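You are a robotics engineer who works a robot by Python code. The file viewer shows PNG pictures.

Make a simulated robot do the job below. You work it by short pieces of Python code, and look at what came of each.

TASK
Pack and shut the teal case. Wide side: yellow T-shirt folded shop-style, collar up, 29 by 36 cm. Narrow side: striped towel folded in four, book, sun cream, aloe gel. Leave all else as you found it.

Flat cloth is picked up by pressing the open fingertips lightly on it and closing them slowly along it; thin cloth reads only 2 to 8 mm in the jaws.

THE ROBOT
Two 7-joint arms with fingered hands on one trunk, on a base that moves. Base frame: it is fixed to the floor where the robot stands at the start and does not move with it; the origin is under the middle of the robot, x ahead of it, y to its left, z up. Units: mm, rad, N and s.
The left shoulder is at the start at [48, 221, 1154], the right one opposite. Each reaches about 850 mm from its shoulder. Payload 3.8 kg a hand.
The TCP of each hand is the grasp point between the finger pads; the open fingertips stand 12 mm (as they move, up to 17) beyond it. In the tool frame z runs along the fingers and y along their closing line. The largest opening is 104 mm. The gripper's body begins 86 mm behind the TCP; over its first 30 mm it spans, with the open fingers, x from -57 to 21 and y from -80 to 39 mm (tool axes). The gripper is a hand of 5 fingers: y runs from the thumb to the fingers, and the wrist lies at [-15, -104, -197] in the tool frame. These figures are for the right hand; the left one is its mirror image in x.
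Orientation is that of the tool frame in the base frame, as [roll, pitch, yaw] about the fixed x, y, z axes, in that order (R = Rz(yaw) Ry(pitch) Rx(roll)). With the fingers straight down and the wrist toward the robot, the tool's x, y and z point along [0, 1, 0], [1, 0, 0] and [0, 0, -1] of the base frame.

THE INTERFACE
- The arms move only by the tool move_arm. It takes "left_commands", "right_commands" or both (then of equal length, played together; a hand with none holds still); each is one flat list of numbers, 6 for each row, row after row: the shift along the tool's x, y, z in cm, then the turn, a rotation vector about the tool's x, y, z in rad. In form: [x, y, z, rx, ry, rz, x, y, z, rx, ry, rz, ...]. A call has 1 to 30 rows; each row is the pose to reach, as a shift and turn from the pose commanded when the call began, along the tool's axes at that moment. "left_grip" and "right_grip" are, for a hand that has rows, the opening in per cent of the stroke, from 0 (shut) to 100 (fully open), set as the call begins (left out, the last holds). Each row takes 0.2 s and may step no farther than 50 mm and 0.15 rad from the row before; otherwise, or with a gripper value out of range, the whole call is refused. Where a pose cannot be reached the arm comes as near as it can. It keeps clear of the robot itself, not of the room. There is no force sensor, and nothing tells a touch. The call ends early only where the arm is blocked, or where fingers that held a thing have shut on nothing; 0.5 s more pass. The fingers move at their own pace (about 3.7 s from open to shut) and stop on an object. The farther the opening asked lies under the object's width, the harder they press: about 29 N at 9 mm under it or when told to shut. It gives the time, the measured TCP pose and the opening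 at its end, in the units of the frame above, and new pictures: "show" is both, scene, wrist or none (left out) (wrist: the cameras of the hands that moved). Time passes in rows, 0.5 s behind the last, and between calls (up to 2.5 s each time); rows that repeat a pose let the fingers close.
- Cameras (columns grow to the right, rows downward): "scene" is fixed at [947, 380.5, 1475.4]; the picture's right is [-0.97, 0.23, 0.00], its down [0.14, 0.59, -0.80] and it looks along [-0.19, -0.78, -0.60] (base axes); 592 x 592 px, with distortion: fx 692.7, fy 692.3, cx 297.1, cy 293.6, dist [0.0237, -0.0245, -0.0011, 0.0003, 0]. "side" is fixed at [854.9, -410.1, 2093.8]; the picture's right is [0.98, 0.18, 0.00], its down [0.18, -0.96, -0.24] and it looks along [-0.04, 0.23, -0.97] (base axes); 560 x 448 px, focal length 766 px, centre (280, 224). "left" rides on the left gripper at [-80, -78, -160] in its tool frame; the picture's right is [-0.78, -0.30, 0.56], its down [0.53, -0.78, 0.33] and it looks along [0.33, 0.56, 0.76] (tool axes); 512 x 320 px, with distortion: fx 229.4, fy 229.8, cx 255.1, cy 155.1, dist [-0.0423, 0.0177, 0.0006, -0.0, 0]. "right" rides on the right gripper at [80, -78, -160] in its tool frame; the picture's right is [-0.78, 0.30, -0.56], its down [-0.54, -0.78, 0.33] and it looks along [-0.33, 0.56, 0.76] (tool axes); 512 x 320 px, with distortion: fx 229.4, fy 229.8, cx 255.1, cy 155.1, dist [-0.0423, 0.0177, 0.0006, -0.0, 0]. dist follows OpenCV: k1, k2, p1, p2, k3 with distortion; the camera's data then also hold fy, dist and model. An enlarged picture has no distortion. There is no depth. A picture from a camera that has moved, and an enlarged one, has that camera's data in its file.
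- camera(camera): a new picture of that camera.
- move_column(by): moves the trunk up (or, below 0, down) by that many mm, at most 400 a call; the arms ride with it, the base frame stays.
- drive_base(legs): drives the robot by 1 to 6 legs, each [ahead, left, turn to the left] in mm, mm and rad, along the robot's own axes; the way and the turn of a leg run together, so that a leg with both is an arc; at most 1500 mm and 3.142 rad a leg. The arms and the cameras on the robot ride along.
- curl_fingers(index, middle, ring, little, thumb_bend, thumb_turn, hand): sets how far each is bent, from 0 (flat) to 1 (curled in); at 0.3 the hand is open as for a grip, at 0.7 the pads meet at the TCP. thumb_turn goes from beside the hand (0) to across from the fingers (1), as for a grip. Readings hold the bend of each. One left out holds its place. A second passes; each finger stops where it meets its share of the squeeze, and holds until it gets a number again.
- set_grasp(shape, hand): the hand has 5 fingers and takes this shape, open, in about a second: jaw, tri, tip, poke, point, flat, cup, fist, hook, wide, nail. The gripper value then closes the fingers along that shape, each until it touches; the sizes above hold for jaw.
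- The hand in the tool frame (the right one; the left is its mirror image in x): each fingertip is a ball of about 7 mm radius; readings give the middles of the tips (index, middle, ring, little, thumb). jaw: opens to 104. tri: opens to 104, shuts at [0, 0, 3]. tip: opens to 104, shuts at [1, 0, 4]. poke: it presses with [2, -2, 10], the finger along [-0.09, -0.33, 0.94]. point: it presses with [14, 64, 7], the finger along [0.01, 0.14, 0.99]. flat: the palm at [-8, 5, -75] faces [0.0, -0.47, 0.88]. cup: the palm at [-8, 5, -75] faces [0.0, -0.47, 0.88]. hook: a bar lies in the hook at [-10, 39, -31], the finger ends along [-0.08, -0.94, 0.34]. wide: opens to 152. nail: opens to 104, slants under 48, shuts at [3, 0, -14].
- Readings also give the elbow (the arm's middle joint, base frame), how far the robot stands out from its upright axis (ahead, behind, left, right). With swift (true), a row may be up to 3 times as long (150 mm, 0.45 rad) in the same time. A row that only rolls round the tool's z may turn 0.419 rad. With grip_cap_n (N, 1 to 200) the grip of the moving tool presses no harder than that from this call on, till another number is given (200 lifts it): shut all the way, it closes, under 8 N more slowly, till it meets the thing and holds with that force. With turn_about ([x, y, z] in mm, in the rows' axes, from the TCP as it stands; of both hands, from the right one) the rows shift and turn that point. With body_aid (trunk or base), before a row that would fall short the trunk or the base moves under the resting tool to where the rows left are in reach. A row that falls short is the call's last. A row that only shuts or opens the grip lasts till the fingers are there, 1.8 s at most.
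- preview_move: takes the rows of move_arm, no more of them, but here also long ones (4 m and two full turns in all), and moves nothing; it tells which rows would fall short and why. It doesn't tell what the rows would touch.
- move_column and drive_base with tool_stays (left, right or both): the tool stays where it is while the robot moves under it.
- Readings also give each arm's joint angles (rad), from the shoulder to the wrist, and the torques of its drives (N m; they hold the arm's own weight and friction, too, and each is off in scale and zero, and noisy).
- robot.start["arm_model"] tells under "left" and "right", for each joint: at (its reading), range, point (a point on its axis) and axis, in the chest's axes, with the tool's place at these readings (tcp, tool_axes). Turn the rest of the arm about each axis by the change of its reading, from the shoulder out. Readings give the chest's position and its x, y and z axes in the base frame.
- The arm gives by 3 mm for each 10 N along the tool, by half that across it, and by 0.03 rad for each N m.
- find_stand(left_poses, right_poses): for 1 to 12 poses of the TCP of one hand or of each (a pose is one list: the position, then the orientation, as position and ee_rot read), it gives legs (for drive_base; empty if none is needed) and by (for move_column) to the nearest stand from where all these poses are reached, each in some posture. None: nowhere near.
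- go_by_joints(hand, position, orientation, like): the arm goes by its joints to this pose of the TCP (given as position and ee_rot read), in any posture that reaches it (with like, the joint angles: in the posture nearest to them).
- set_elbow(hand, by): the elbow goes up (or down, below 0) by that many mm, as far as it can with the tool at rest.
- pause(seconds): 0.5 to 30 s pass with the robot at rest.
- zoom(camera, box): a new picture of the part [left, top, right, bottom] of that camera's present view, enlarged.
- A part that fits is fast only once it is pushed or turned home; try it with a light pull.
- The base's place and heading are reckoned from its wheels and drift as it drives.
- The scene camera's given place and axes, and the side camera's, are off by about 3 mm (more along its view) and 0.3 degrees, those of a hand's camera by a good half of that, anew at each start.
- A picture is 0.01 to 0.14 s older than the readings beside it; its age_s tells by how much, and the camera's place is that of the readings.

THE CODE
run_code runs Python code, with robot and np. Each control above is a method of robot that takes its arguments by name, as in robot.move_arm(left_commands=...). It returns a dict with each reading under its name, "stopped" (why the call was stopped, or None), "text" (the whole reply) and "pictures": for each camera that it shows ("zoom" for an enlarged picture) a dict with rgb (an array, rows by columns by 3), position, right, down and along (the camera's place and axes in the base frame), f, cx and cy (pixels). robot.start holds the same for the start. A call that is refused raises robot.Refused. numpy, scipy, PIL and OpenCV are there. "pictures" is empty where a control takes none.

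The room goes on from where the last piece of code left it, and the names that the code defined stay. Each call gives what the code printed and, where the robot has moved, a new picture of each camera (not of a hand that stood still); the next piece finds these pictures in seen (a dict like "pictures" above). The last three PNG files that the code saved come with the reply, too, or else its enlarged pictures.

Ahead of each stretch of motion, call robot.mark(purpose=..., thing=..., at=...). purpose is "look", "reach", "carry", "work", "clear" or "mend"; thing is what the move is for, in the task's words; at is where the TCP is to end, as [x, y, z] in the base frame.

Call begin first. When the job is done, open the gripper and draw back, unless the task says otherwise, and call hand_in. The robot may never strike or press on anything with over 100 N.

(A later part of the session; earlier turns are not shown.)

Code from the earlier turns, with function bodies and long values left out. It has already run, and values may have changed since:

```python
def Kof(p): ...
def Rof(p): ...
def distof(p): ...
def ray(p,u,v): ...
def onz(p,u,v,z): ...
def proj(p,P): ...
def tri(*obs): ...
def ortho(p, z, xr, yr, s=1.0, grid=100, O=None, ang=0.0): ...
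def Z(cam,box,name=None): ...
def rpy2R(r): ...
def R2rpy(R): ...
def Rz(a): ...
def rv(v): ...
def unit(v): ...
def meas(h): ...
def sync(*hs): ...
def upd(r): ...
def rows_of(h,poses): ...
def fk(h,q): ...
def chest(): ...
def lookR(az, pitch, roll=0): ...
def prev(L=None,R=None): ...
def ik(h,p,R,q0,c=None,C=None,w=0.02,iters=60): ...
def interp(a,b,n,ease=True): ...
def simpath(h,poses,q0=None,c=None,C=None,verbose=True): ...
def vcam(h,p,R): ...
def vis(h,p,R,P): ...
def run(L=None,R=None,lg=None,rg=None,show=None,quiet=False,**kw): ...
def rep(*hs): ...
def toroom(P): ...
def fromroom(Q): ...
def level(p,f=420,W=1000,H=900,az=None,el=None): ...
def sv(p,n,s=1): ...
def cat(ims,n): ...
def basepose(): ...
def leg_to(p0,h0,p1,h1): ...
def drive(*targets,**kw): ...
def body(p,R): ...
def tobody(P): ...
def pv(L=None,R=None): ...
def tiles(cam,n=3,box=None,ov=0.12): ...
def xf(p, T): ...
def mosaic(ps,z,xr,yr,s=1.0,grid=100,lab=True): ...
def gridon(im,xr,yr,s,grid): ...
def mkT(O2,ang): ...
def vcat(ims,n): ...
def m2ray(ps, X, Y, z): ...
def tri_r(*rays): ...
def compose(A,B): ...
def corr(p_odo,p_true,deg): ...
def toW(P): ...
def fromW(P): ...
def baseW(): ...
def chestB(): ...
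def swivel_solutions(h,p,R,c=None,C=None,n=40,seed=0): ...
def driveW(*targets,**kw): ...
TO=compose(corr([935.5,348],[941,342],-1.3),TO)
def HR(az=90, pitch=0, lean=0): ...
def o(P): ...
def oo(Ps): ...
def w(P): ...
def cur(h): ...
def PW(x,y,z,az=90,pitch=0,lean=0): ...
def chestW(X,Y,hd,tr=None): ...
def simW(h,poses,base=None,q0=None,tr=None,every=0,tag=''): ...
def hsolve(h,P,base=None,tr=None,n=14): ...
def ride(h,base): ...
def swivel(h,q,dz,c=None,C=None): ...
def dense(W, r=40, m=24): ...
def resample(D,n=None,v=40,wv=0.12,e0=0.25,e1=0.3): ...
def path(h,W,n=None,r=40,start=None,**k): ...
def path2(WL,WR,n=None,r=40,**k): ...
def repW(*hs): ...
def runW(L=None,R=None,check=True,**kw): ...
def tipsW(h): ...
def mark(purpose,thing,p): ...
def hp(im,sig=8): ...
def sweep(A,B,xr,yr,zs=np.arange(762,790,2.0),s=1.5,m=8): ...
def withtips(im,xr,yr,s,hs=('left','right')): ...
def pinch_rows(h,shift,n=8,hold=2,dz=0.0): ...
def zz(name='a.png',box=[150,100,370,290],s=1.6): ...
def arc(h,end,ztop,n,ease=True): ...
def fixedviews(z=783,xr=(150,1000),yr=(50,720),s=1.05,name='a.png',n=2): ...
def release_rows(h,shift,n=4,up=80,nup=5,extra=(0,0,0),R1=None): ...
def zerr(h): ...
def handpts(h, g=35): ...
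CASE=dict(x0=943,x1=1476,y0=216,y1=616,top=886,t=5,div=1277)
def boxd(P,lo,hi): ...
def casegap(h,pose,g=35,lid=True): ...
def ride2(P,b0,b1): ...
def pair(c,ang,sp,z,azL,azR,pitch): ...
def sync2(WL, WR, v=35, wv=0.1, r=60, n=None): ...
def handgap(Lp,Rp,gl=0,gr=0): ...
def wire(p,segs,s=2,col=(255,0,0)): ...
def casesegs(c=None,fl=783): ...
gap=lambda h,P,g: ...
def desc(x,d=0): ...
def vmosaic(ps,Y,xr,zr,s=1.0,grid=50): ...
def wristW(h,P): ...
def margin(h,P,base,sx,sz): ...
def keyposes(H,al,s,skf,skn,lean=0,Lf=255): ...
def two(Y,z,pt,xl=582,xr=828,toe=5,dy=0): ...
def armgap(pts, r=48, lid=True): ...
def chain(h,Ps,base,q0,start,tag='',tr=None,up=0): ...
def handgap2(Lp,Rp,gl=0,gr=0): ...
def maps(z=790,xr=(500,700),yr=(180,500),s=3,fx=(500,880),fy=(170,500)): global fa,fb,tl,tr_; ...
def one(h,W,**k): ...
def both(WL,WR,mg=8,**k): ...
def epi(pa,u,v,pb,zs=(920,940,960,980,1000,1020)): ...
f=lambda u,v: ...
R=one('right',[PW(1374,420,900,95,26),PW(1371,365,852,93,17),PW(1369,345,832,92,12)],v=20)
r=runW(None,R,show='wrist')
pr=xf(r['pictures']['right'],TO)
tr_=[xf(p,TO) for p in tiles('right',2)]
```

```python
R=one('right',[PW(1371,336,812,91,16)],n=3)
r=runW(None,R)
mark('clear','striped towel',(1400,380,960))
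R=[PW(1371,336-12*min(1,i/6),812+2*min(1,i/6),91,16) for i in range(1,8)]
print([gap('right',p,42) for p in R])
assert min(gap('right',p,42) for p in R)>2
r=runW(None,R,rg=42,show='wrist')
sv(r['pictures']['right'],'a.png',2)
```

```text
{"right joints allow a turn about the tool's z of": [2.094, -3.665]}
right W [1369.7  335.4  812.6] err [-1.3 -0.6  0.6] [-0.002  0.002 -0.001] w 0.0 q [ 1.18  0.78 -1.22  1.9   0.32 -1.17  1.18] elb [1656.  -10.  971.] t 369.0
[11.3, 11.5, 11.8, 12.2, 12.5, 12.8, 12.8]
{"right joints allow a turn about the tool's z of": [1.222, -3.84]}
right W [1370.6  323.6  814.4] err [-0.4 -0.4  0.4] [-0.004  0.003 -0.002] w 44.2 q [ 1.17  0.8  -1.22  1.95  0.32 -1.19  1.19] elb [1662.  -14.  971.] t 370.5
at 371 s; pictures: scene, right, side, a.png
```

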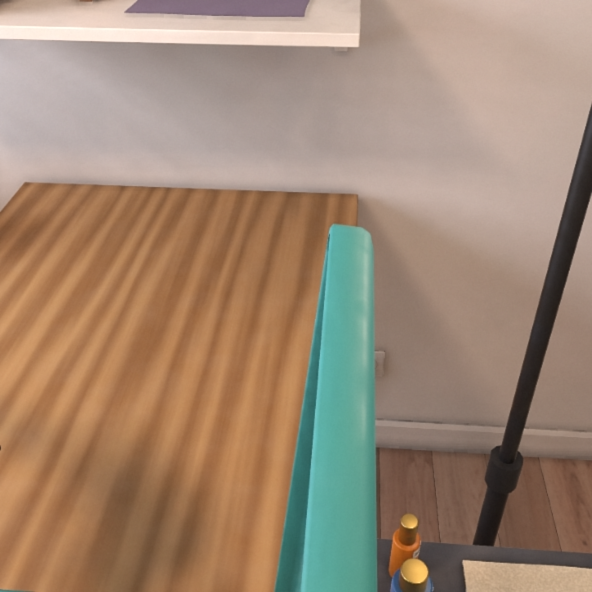

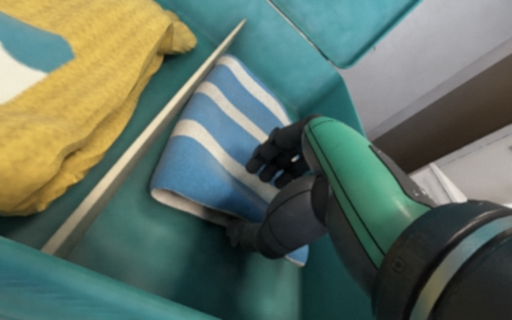

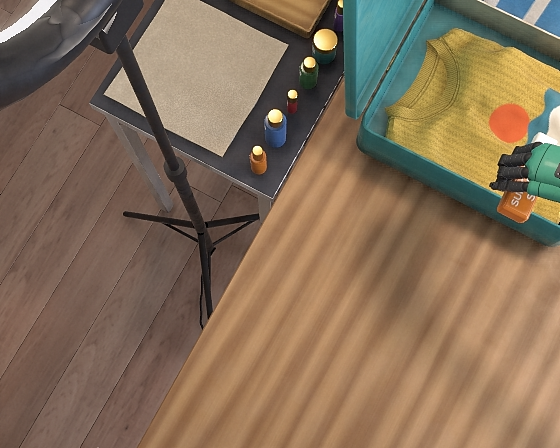

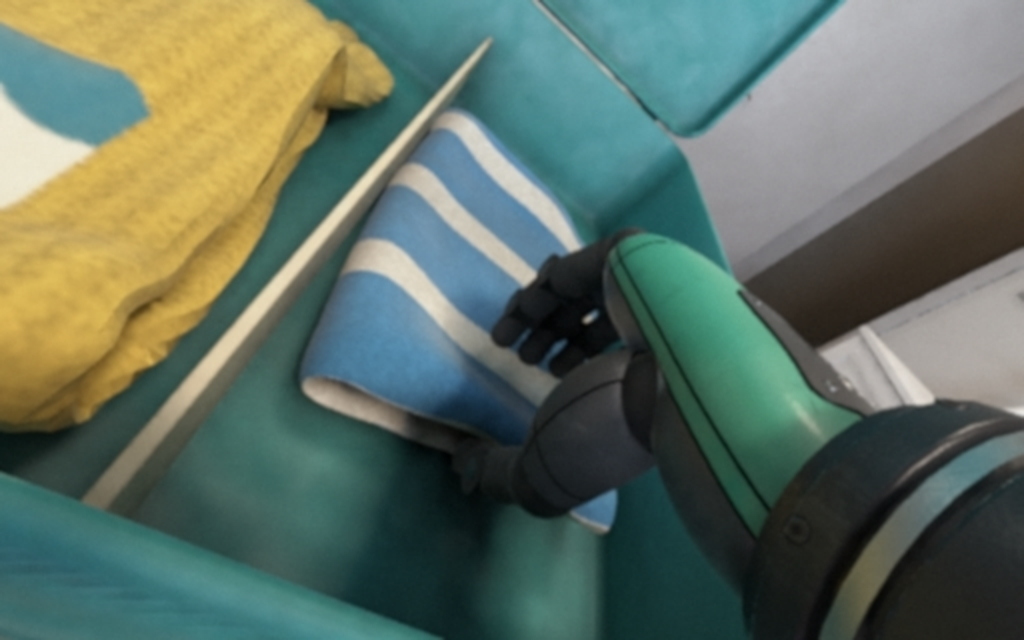

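```python
R=one('right',[PW(1372,317,830,91,10),PW(1385,317,890,92,2),PW(1440,320,965,100,-12)],v=30)
g=[gap('right',p,44) for p in R]; print(g); assert min(g)>8
r=runW(None,R,show='wrist')
pr=xf(r['pictures']['right'],TO); wire(pr,casesegs(),3).save('a.png')
tr_=[xf(p,TO) for p in tiles('right',3)]
mosaic(tr_,805,(1240,1500),(210,640),2.2,20).save('b.png')
```

```text
[14.1, 24.9, 35.5, 33.3, 35.0, 99, 99, 99, 99]
{"right joints allow a turn about the tool's z of": [2.094, -1.745]}
right W [1439.1  319.8  965.4] err [-0.9 -0.2  0.4] [ 0.001  0.007 -0.001] w 44.1 q [ 1.54  0.76 -0.99  1.61  1.17 -1.62  0.54] elb [1654.   24. 1051.] t 372.7
at 373 s; pictures: scene, right, side, a.png, b.png
```

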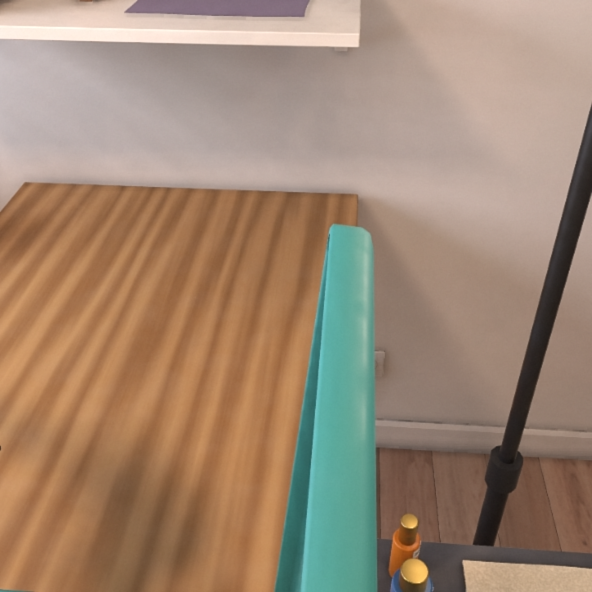

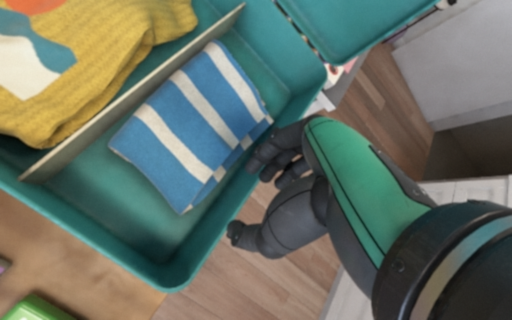

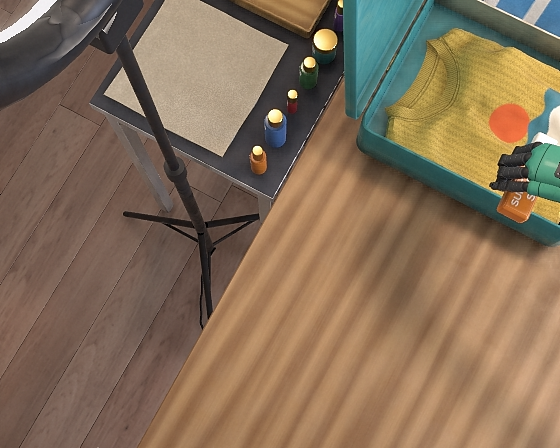

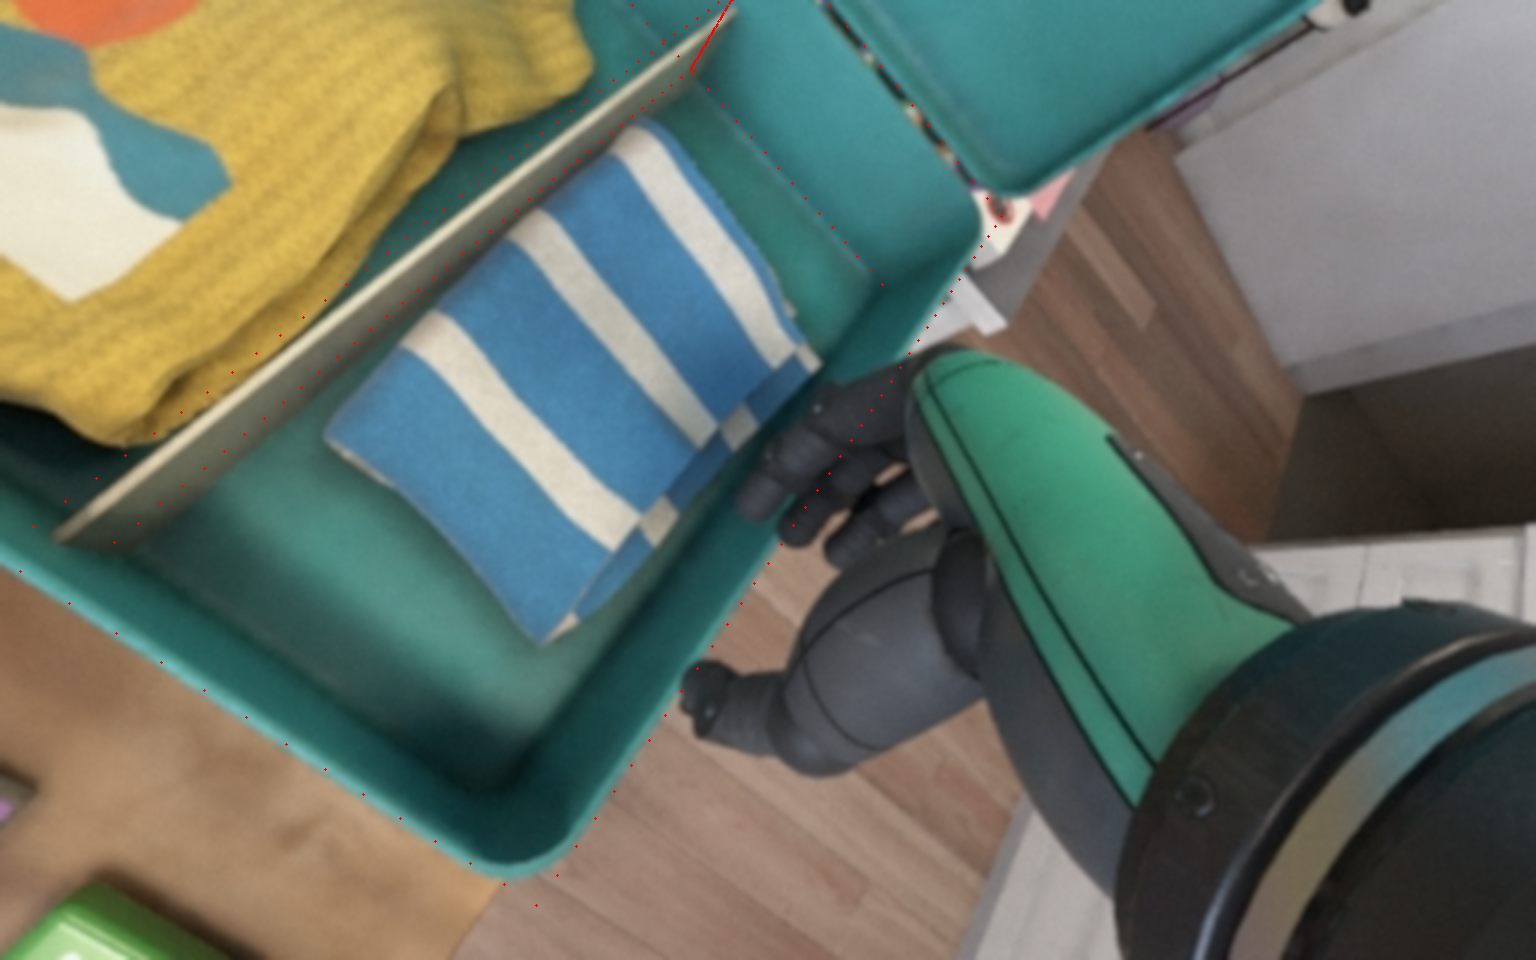

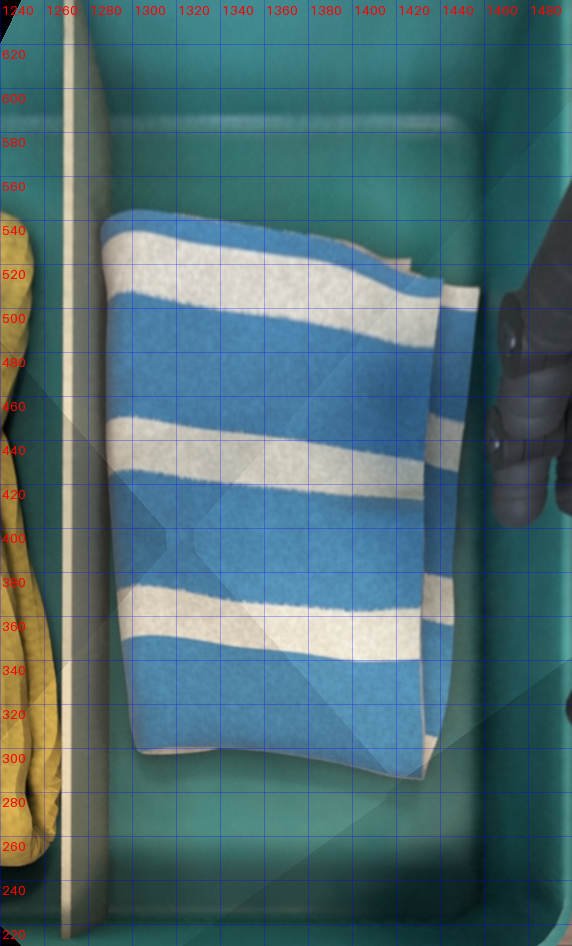

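```python
mark('reach','book',(1283,73,790))
R=one('right',[PW(1370,200,950,135,-8),PW(1305,100,910,170,-3),PW(1285,75,860,183,0)],v=36,wv=0.13)
g=[gap('right',p,104) for p in R]; print(g); assert min(g)>12
sr=simW('right',R+[PW(1283,73,790,183,0)],every=4); print(min(armgap(x[1]).get('table',99) for x in sr),min(armgap(x[1]).get('case',99) for x in sr))
r=runW(None,R,rg=100,show='wrist'); print(tipsW('right'))
tr_=[xf(p,TO) for p in tiles('right',3)]
withtips(mosaic(tr_,795,(1190,1420),(-30,180),4,10),(1190,1420),(-30,180),4,('right',)).save('a.png')
```

```text
[99, 99, 99, 99, 99, 99, 99, 39.1, 99, 99, 99, 99, 99, 99]
 right 3 tcp [1394.  240.  957.] q [ 1.44  0.88 -0.94  1.94  1.31 -1.55  0.38] err 0.0 elb [1679.   -2. 1037.] wr [1445.  189. 1169.]
 right 7 tcp [1345.  160.  940.] q [ 1.34  0.93 -0.91  2.19  1.45 -1.44  0.14] err 0.0 elb [1689.  -18. 1023.] wr [1422.  129. 1148.]
 right 11 tcp [1300.   93.  901.] q [ 1.22  0.9  -0.95  2.31  1.53 -1.32 -0.18] err 0.0 elb [1685.  -24.  997.] wr [1397.   96. 1103.]
 right 14 tcp [1283.   73.  790.] q [ 0.99  0.9  -1.1   2.25  1.37 -1.12 -0.46] err 0.1 elb [1682.  -49.  955.] wr [1387.   93.  987.]
99 99
{"right joints allow a turn about the tool's z of": [0.524, -3.142]}
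right W [1284.6   74.4  860.3] err [-0.4 -0.6  0.3] [-0.002  0.003 -0.002] w 98.2 q [ 1.13  0.89 -1.01  2.3   1.52 -1.23 -0.38] elb [1682.  -32.  978.] t 376.0
[[1226.2   65.8  857.1]
 [1224.9   82.1  856.5]
 [1224.9   98.3  860.3]
 [1226.3  114.4  879.6]
 [1343.8   77.6  857.4]]
at 376 s; pictures: scene, right, side, a.png
```

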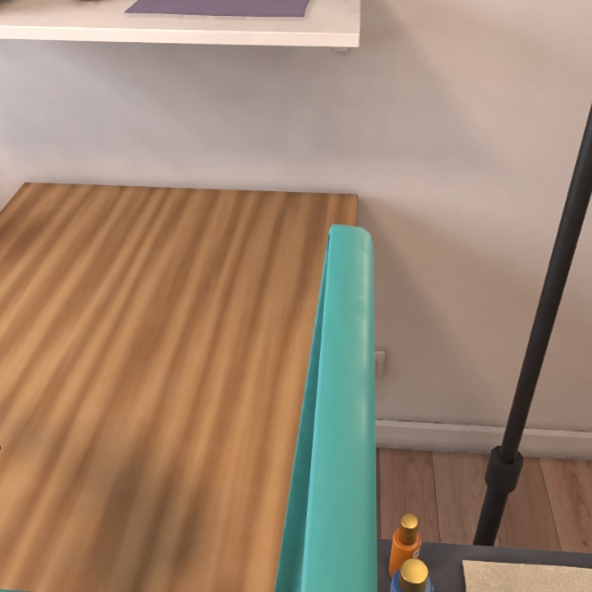

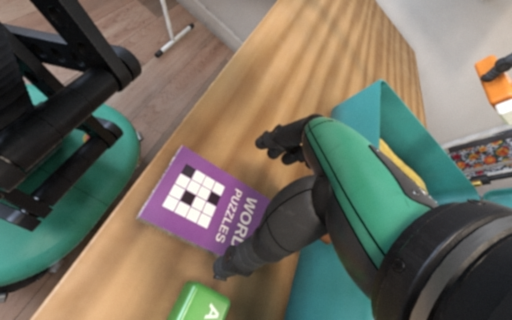

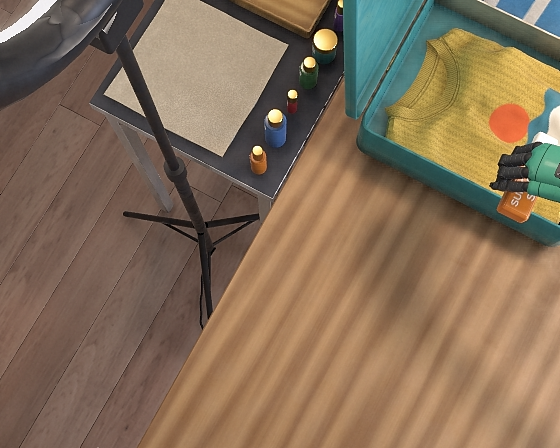

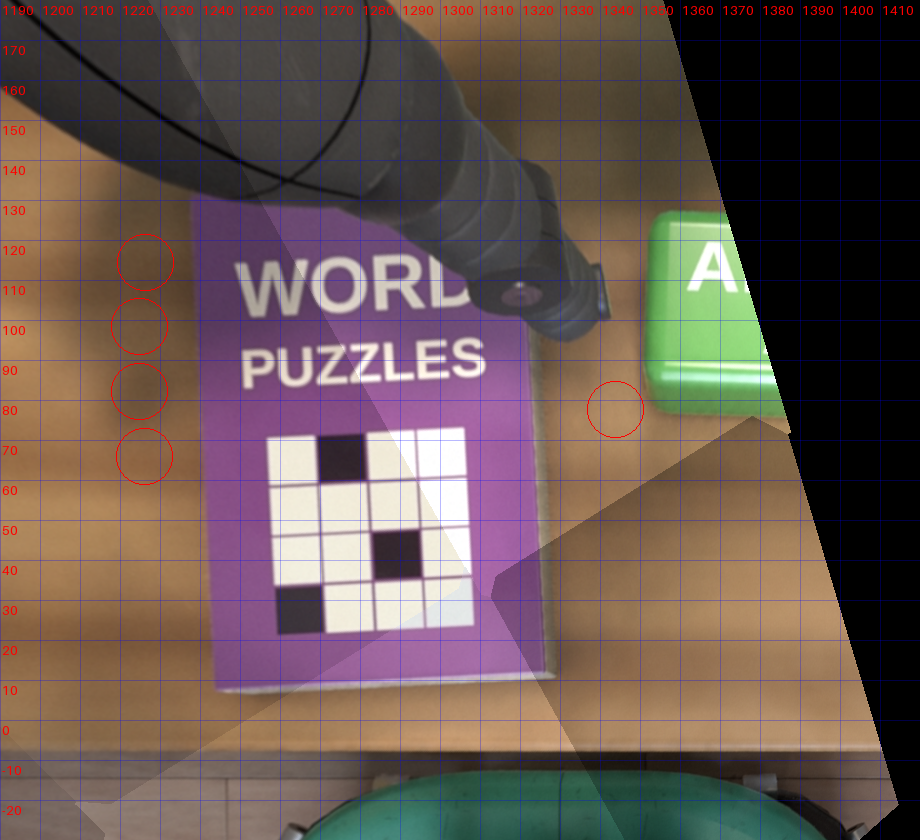

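```python
R=one('right',[PW(1282,66,820,183,0),PW(1282,65,790,183,0)],n=5)
r=runW(None,R,rg=94,show='wrist'); print(tipsW('right')); z1=r['pictures']['right']
r=runW(None,[cur('right')]*4,rg=0,grip_cap_n=12,check=False); print(tipsW('right'))
mark('carry','book',(1367,492,818))
R=one('right',[PW(1282,65,808,183,0),PW(1283,68,845,182,0)],n=4)
r=runW(None,R,show='wrist'); print(tipsW('right'))
cat([z1,r['pictures']['right']],'a.png')
```

```text
{"right joints allow a turn about the tool's z of": [0.698, -3.142]}
right W [1281.3   64.2  790. ] err [-0.7 -0.8  0. ] [-0.002  0.003 -0.002] w 96.5 q [ 0.99  0.91 -1.11  2.27  1.36 -1.12 -0.44] elb [1684.  -52.  955.] t 377.5
[[1225.3   56.   785.7]
 [1224.2   71.9  785.8]
 [1224.1   88.8  789.8]
 [1224.9  104.   808.6]
 [1337.8   66.8  787.5]]
{"right joints allow a turn about the tool's z of": [0.698, -3.142]}
right W [1281.3   64.1  790.2] err [-0.7 -0.9  0.2] [-0.002  0.003 -0.002] w 86.2 q [ 0.99  0.91 -1.11  2.27  1.36 -1.11 -0.44] elb [1684.  -52.  955.] t 379.4
[[1236.6   56.1  785.7]
 [1236.1   72.8  786.7]
 [1234.7   90.2  790.4]
 [1236.2  104.9  802.9]
 [1332.    66.   786.3]]
{"right joints allow a turn about the tool's z of": [0.524, -3.142]}
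right W [1282.5   67.7  846. ] err [-0.5 -0.3  1. ] [-0.     0.002  0.005] w 86.3 q [ 1.1   0.91 -1.04  2.32  1.47 -1.2  -0.36] elb [1684.  -38.  975.] t 380.6
[[1237.8   60.2  841.4]
 [1237.4   76.9  842.5]
 [1236.2   94.2  846.2]
 [1237.9  108.9  858.7]
 [1335.    70.1  842.2]]
at 381 s; pictures: scene, right, side, a.png
```

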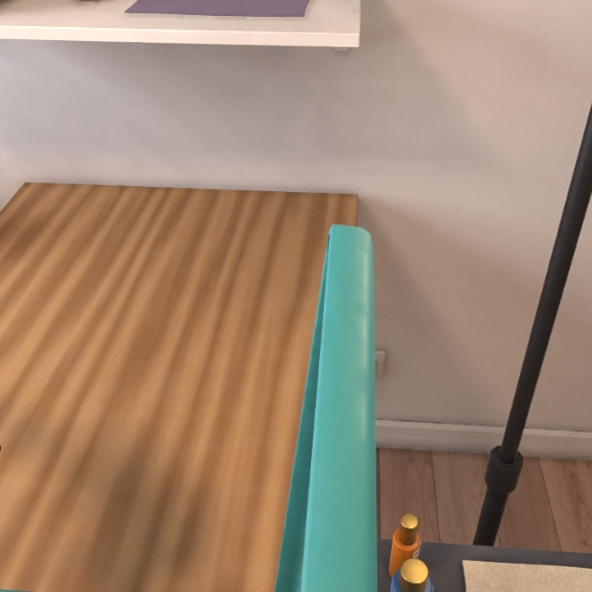

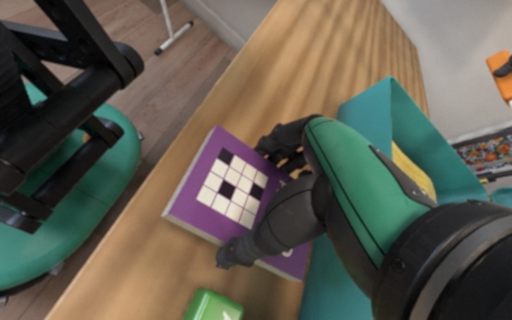

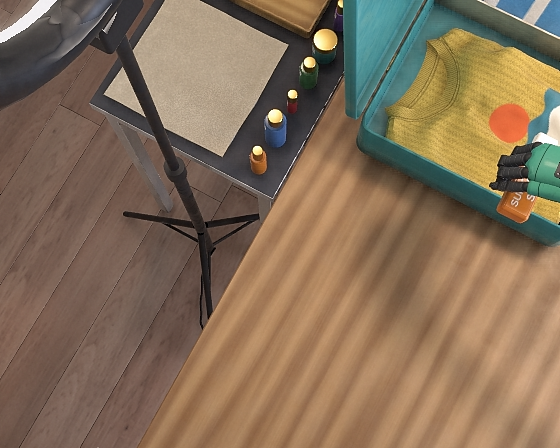

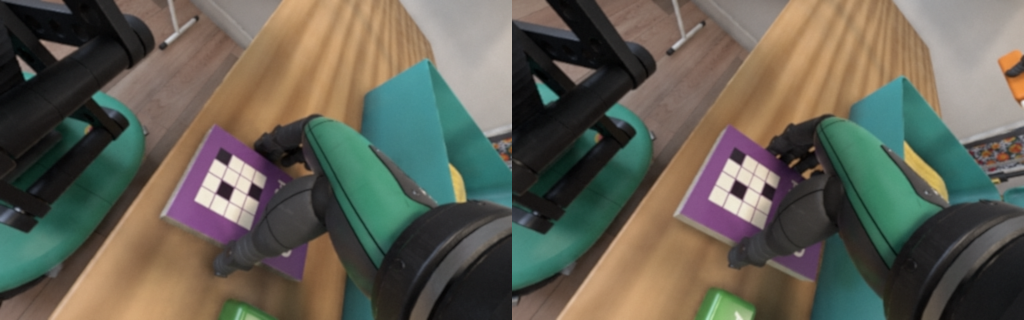

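```python
R=one('right',[PW(1292,105,920,172,0),PW(1330,240,950,140,1),PW(1358,400,925,100,3),PW(1360,482,870,88,4),PW(1360,489,816,88,4)],v=32,wv=0.11)
g=[gap('right',p,96) for p in R]; print(g); assert min(g)>12
print([(round(p[0][1]),round(p[0][2])) for p in R])
sr=simW('right',R,every=5); print(min(armgap(x[1]).get('case',99) for x in sr))
r=runW(None,R,show='wrist'); print(tipsW('right')); sv(r['pictures']['right'],'a.png',2)
```

```text
[99, 99, 99, 99, 99, 99, 99, 99, 99, 99, 99, 99, 99, 99, 99, 99, 99, 99, 99, 99, 99]
[(74, 864), (86, 895), (101, 917), (119, 927), (142, 935), (168, 942), (196, 947), (223, 949), (248, 950), (272, 949), (295, 947), (319, 943), (342, 939), (365, 934), (389, 928), (415, 920), (446, 905), (472, 886), (484, 864), (488, 835), (489, 816)]
 right 4 tcp [1303.  142.  935.] q [ 1.29  0.88 -0.91  2.2   1.52 -1.31 -0.07] err 0.0 elb [1680.  -13. 1010.] wr [1407.  126. 1132.]
 right 9 tcp [1337.  272.  949.] q [ 1.39  0.79 -0.96  1.9   1.24 -1.32  0.25] err 0.0 elb [1661.   11. 1022.] wr [1421.  201. 1144.]
 right 14 tcp [1357.  389.  928.] q [ 1.47  0.58 -1.05  1.53  0.89 -1.32  0.61] err 0.0 elb [1609.   48. 1024.] wr [1396.  281. 1120.]
 right 19 tcp [1360.  488.  835.] q [ 1.47  0.27 -1.14  0.9   0.69 -1.06  0.69] err 0.0 elb [1521.   77. 1013.] wr [1371.  370. 1024.]
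 right 20 tcp [1360.  489.  816.] q [ 1.45  0.26 -1.15  0.87  0.68 -1.02  0.69] err 0.0 elb [1518.   76. 1006.] wr [1371.  371. 1005.]
71
{"right joints allow a turn about the tool's z of": [0.698, -0.698]}
right W [1359.2  489.1  816.6] err [-0.8  0.1  0.6] [-0.001  0.002  0.007] w 85.9 q [ 1.45  0.25 -1.15  0.87  0.69 -1.02  0.68] elb [1518.   76. 1007.] t 385.3
[[1354.7  534.4  815. ]
 [1371.4  533.6  816.1]
 [1387.8  533.1  818.9]
 [1403.3  529.9  832. ]
 [1358.   437.   809.3]]
at 385 s; pictures: scene, right, side, a.png
```

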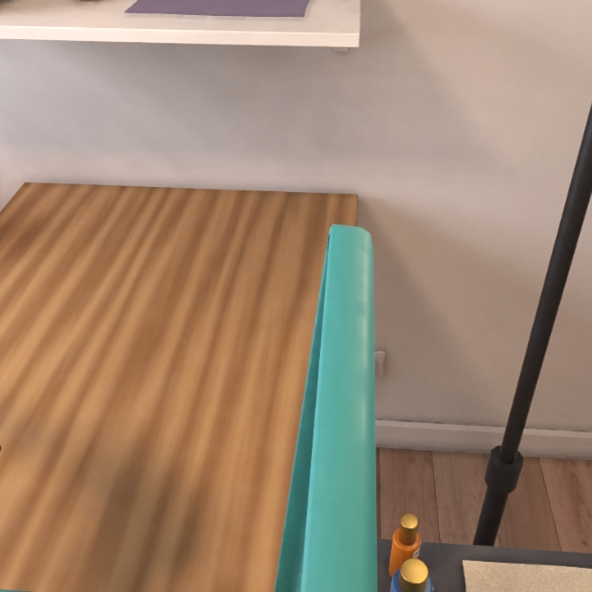

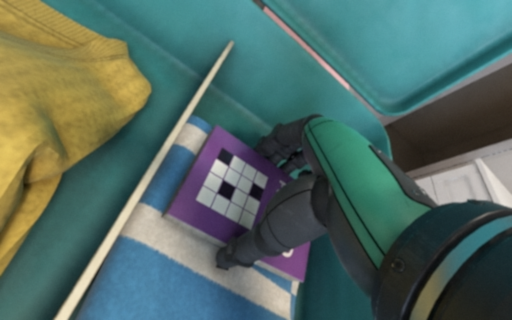

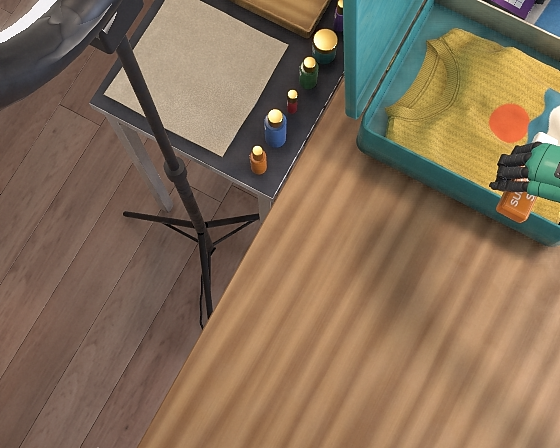

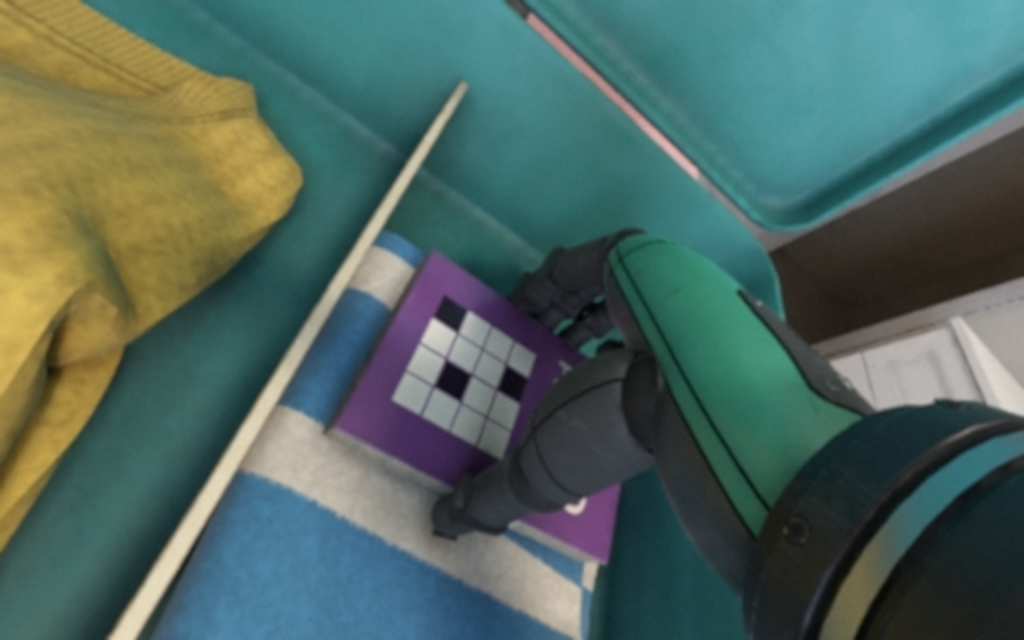

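```python
mark('clear','book',(1560,260,980))
R=[PW(1360,489,816+0.7*i,88,4) for i in range(1,4)]
r=runW(None,R,rg=98,check=False); print(tipsW('right'))
R=one('right',[PW(1360,487,850,88,4),PW(1375,450,925,90,2),PW(1440,370,965,92,-4)],v=34)
g=[gap('right',p,100) for p in R]; print(g); assert min(g)>12
r=runW(None,R,show='wrist')
tr_=[xf(p,TO) for p in tiles('right',3)]
mosaic(tr_,812,(1240,1500),(210,640),2.2,20).save('b.png')
sv(Z('left',[200,100,400,260]),'a.png',1.5)
```

```text
{"right joints allow a turn about the tool's z of": [0.698, -0.698]}
right W [1359.3  488.4  817.5] err [-0.7 -0.6 -0.6] [-0.001  0.002  0.005] w 95.3 q [ 1.45  0.26 -1.15  0.88  0.69 -1.03  0.69] elb [1519.   75. 1007.] t 387.0
[[1354.8  546.3  817.9]
 [1371.8  546.5  818.3]
 [1388.1  546.2  822.1]
 [1404.4  540.4  838.6]
 [1358.3  429.1  811.9]]
[99, 99, 99, 99, 99, 99, 99, 99, 99]
{"right joints allow a turn about the tool's z of": [1.745, -1.571]}
right W [1439.   369.3  964.9] err [-1.  -0.7 -0.1] [0.001 0.    0.003] w 95.3 q [ 1.52  0.7  -0.97  1.54  0.98 -1.52  0.62] elb [1639.   35. 1043.] t 389.9
at 396 s; pictures: scene, right, side, b.png, a.png
```

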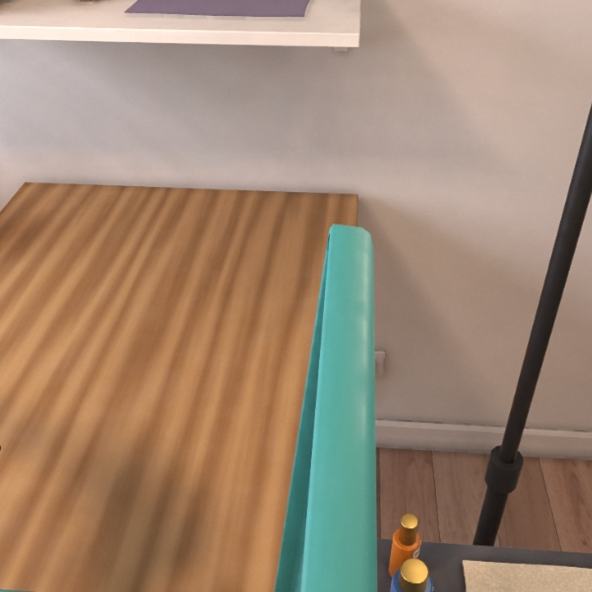

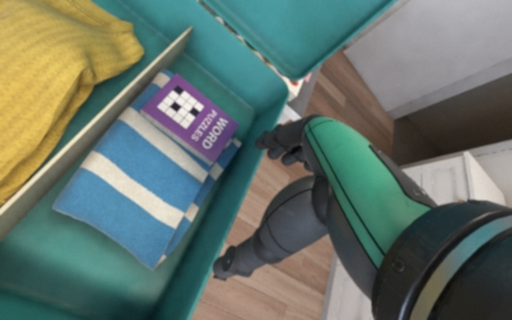

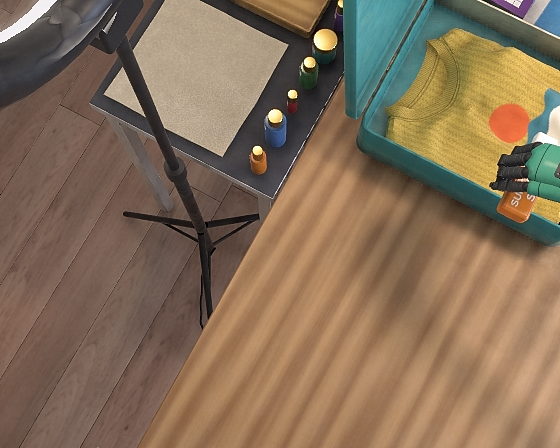

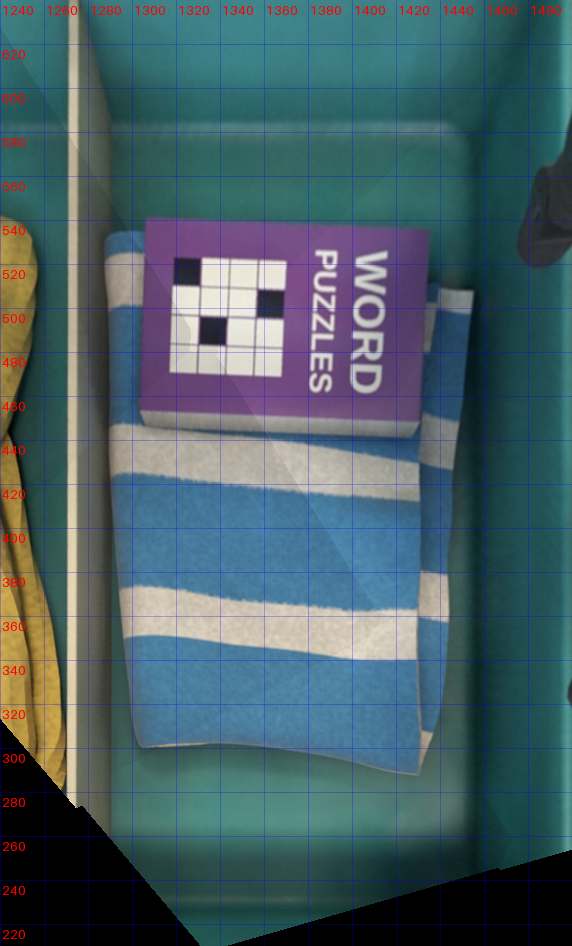

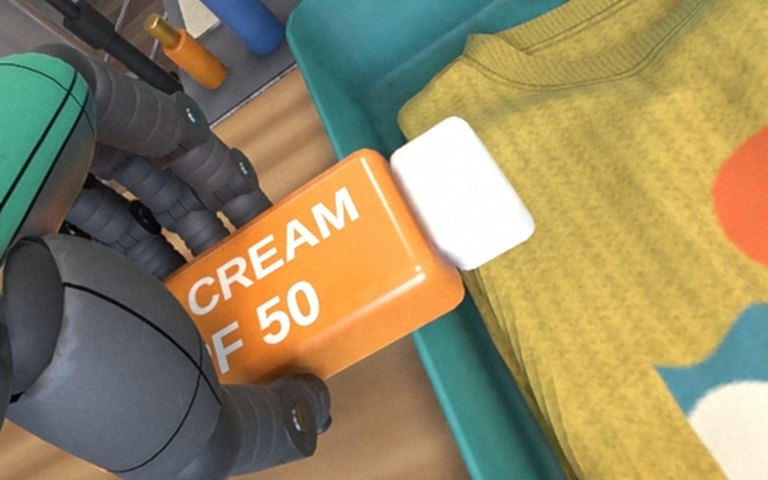

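```python
mark('carry','sun cream',(1366,399,821))
WL=[PW(1130,370,985,90,6),PW(1300,392,940,89,5),PW(1362,398,880,88,5),PW(1366,399,821,88,5)]
WR=[PW(1465,270,960,94,-9),PW(1460,170,945,94,-12),PW(1455,150,935,94,-12),PW(1455,150,935,94,-12)]
L,R=both(WL,WR,v=30,wv=0.1,mg=25)
g=[gap('left',p,55) for p in L]+[gap('right',p,70) for p in R]; print(g); assert min(g)>12
print([(round(p[0][0]),round(p[0][2])) for p in L])
sl=simW('left',L,every=6); sr=simW('right',R); print(min(armgap(x[1]).get('case',99) for x in sl+sr))
r=runW(L,R,rg=66,show='wrist'); print(tipsW('left')); sv(r['pictures']['left'],'a.png',2)
```

```text
[99, 99, 99, 99, 99, 99, 99, 99, 99, 99, 99, 99, 99, 99, 99, 99, 99, 37.3, 37.1, 99, 99, 99, 99, 99, 99, 99, 99, 99, 99, 99, 99, 39.9, 38.0, 36.8, 36.6, 36.7, 36.7, 36.7]
[(962, 1010), (990, 1007), (1018, 1003), (1045, 999), (1073, 995), (1101, 990), (1128, 985), (1156, 980), (1184, 975), (1212, 969), (1240, 962), (1267, 954), (1291, 944), (1315, 932), (1341, 913), (1359, 890), (1364, 866), (1366, 838), (1366, 821)]
 left 5 tcp [1101.  367.  990.] q [ 1.55  0.69 -1.02  1.69  0.85 -1.48  0.83] err 0.0 elb [ 862.   36. 1048.] wr [1086.  241. 1175.]
 left 11 tcp [1267.  388.  954.] q [ 1.61  0.22 -1.17  1.35  0.69 -1.47  0.97] err 0.0 elb [ 991.   86. 1049.] wr [1250.  267. 1141.]
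 left 17 tcp [1366.  399.  838.] q [ 1.5  -0.1  -1.31  0.94  0.56 -1.22  1.05] err 0.0 elb [1087.   76. 1017.] wr [1346.  278. 1026.]
 left 18 tcp [1366.  399.  821.] q [ 1.48 -0.11 -1.33  0.92  0.54 -1.19  1.06] err 0.0 elb [1089.   74. 1010.] wr [1347.  278. 1008.]
 right 18 tcp [1455.  150.  935.] q [ 1.28  1.21 -0.83  2.34  1.27 -1.64  0.94] err 0.2 elb [1735.  -82. 1047.] wr [1474.   90. 1150.]
74
{"left joints allow a turn about the tool's z of": [1.222, -0.524], "right joints allow a turn about the tool's z of": [2.443, -3.665]}
left W [1366.   399.   820.6] err [-0.   0.  -0.4] [-0.004  0.002  0.002] w 38.7 q [ 1.58 -0.09 -1.51  0.92  0.71 -1.14  1.15] elb [1085.   81. 1034.] t 401.1
right W [1454.7  150.4  934.8] err [-0.3  0.4 -0.2] [ 0.002  0.002 -0.001] w 67.5 q [ 1.28  1.2  -0.82  2.34  1.26 -1.64  0.94] elb [1735.  -82. 1046.] t 401.1
[[1372.9  423.3  818.8]
 [1355.7  423.9  818.6]
 [1340.   423.2  822.7]
 [1326.1  440.1  836.2]
 [1364.9  370.   815.5]]
at 401 s; pictures: scene, right, left, side, a.png
```

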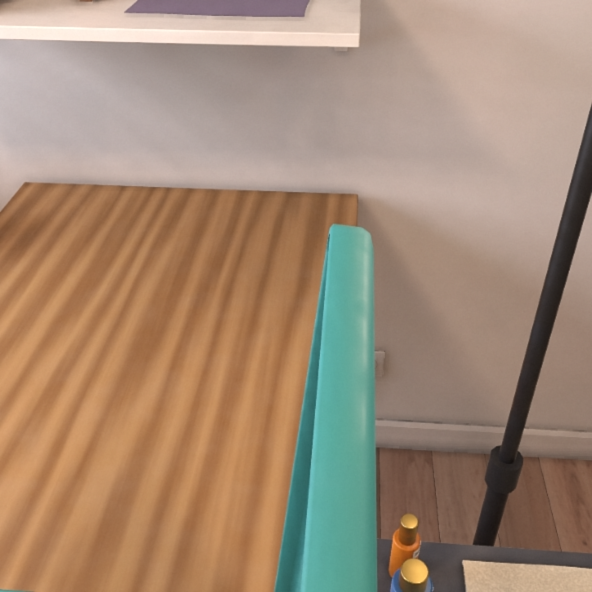

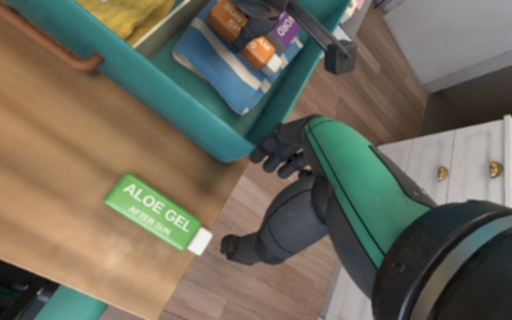

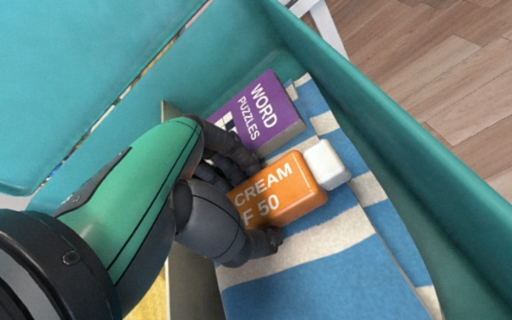

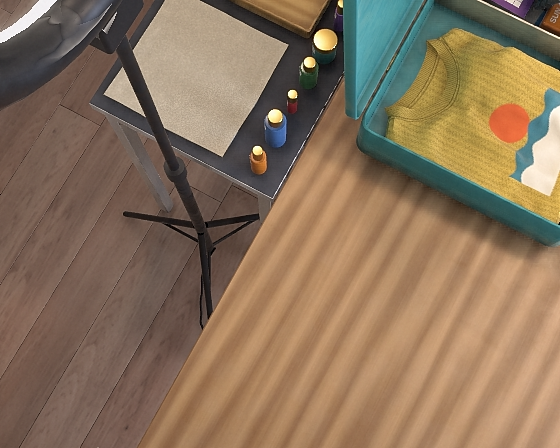

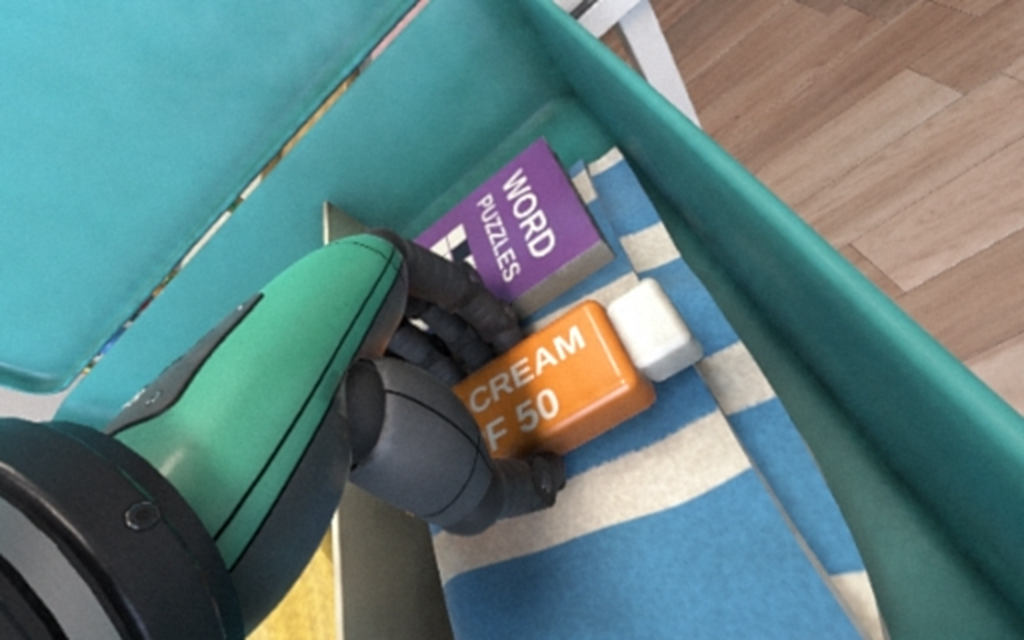

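```python
L=[PW(1366,399,819.5,88,5),PW(1366,399,818.5,88,5)]
r=runW(L,None,check=False)
mark('clear','sun cream',(1120,330,1010))
r=runW([PW(1366,399,818.5+0.4*i,88,5) for i in range(1,4)],None,lg=51,check=False); print(tipsW('left'))
L=one('left',[PW(1366,398,855,88,5),PW(1345,385,920,88,8),PW(1230,350,985,88,18),PW(1100,330,1030,88,30)],v=36)
g=[gap('left',p,55) for p in L]; print(g); assert min(g)>12
sl=simW('left',L,every=6)
r=runW(L,None,show='wrist')
tr_=[xf(p,TO) for p in tiles('right',3)]
cat([mosaic(tr_,818,(1240,1500),(210,560),2.2,20),withtips(mosaic(tr_,803,(1320,1530),(30,180),4,10),(1320,1530),(30,180),4,('right',))],'a.png')
```

```text
{"left joints allow a turn about the tool's z of": [1.222, -0.524]}
left W [1365.7  398.7  818.8] err [-0.3 -0.3  0.3] [0.    0.002 0.002] w 38.9 q [ 1.58 -0.09 -1.52  0.92  0.71 -1.14  1.15] elb [1085.   80. 1033.] t 402.0
{"left joints allow a turn about the tool's z of": [1.222, -0.524]}
left W [1365.9  399.1  818.8] err [-0.1  0.1 -0.9] [-0.002  0.002  0.002] w 53.0 q [ 1.58 -0.1  -1.51  0.92  0.71 -1.14  1.15] elb [1085.   80. 1033.] t 403.9
[[1372.5  431.7  817.4]
 [1356.   432.6  817.6]
 [1339.1  434.7  822.1]
 [1325.2  438.4  833.8]
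 [1364.1  364.4  813. ]]
[37.7, 99, 99, 99, 99, 99, 99, 99, 99, 99, 99, 99, 99]
 left 5 tcp [1294.  367.  958.] q [ 1.75  0.27 -1.42  1.51  0.72 -1.38  1.22] err 0.0 elb [ 977.   86. 1084.] wr [1274.  222. 1127.]
 left 11 tcp [1117.  332. 1025.] q [ 1.75  0.93 -1.35  2.1   0.61 -1.26  1.21] err 0.0 elb [ 810.   -6. 1089.] wr [1096.  147. 1149.]
 left 12 tcp [1100.  330. 1030.] q [ 1.74  1.   -1.35  2.13  0.59 -1.22  1.21] err 0.0 elb [ 798.  -20. 1089.] wr [1078.  142. 1149.]
{"left joints allow a turn about the tool's z of": [3.84, -1.92]}
left W [1099.8  329.9 1029.9] err [-0.2 -0.1 -0.1] [-0.002  0.001 -0.003] w 53.0 q [ 1.73  1.   -1.33  2.13  0.6  -1.23  1.2 ] elb [ 798.  -20. 1088.] t 407.2
at 407 s; pictures: scene, left, side, a.png
```

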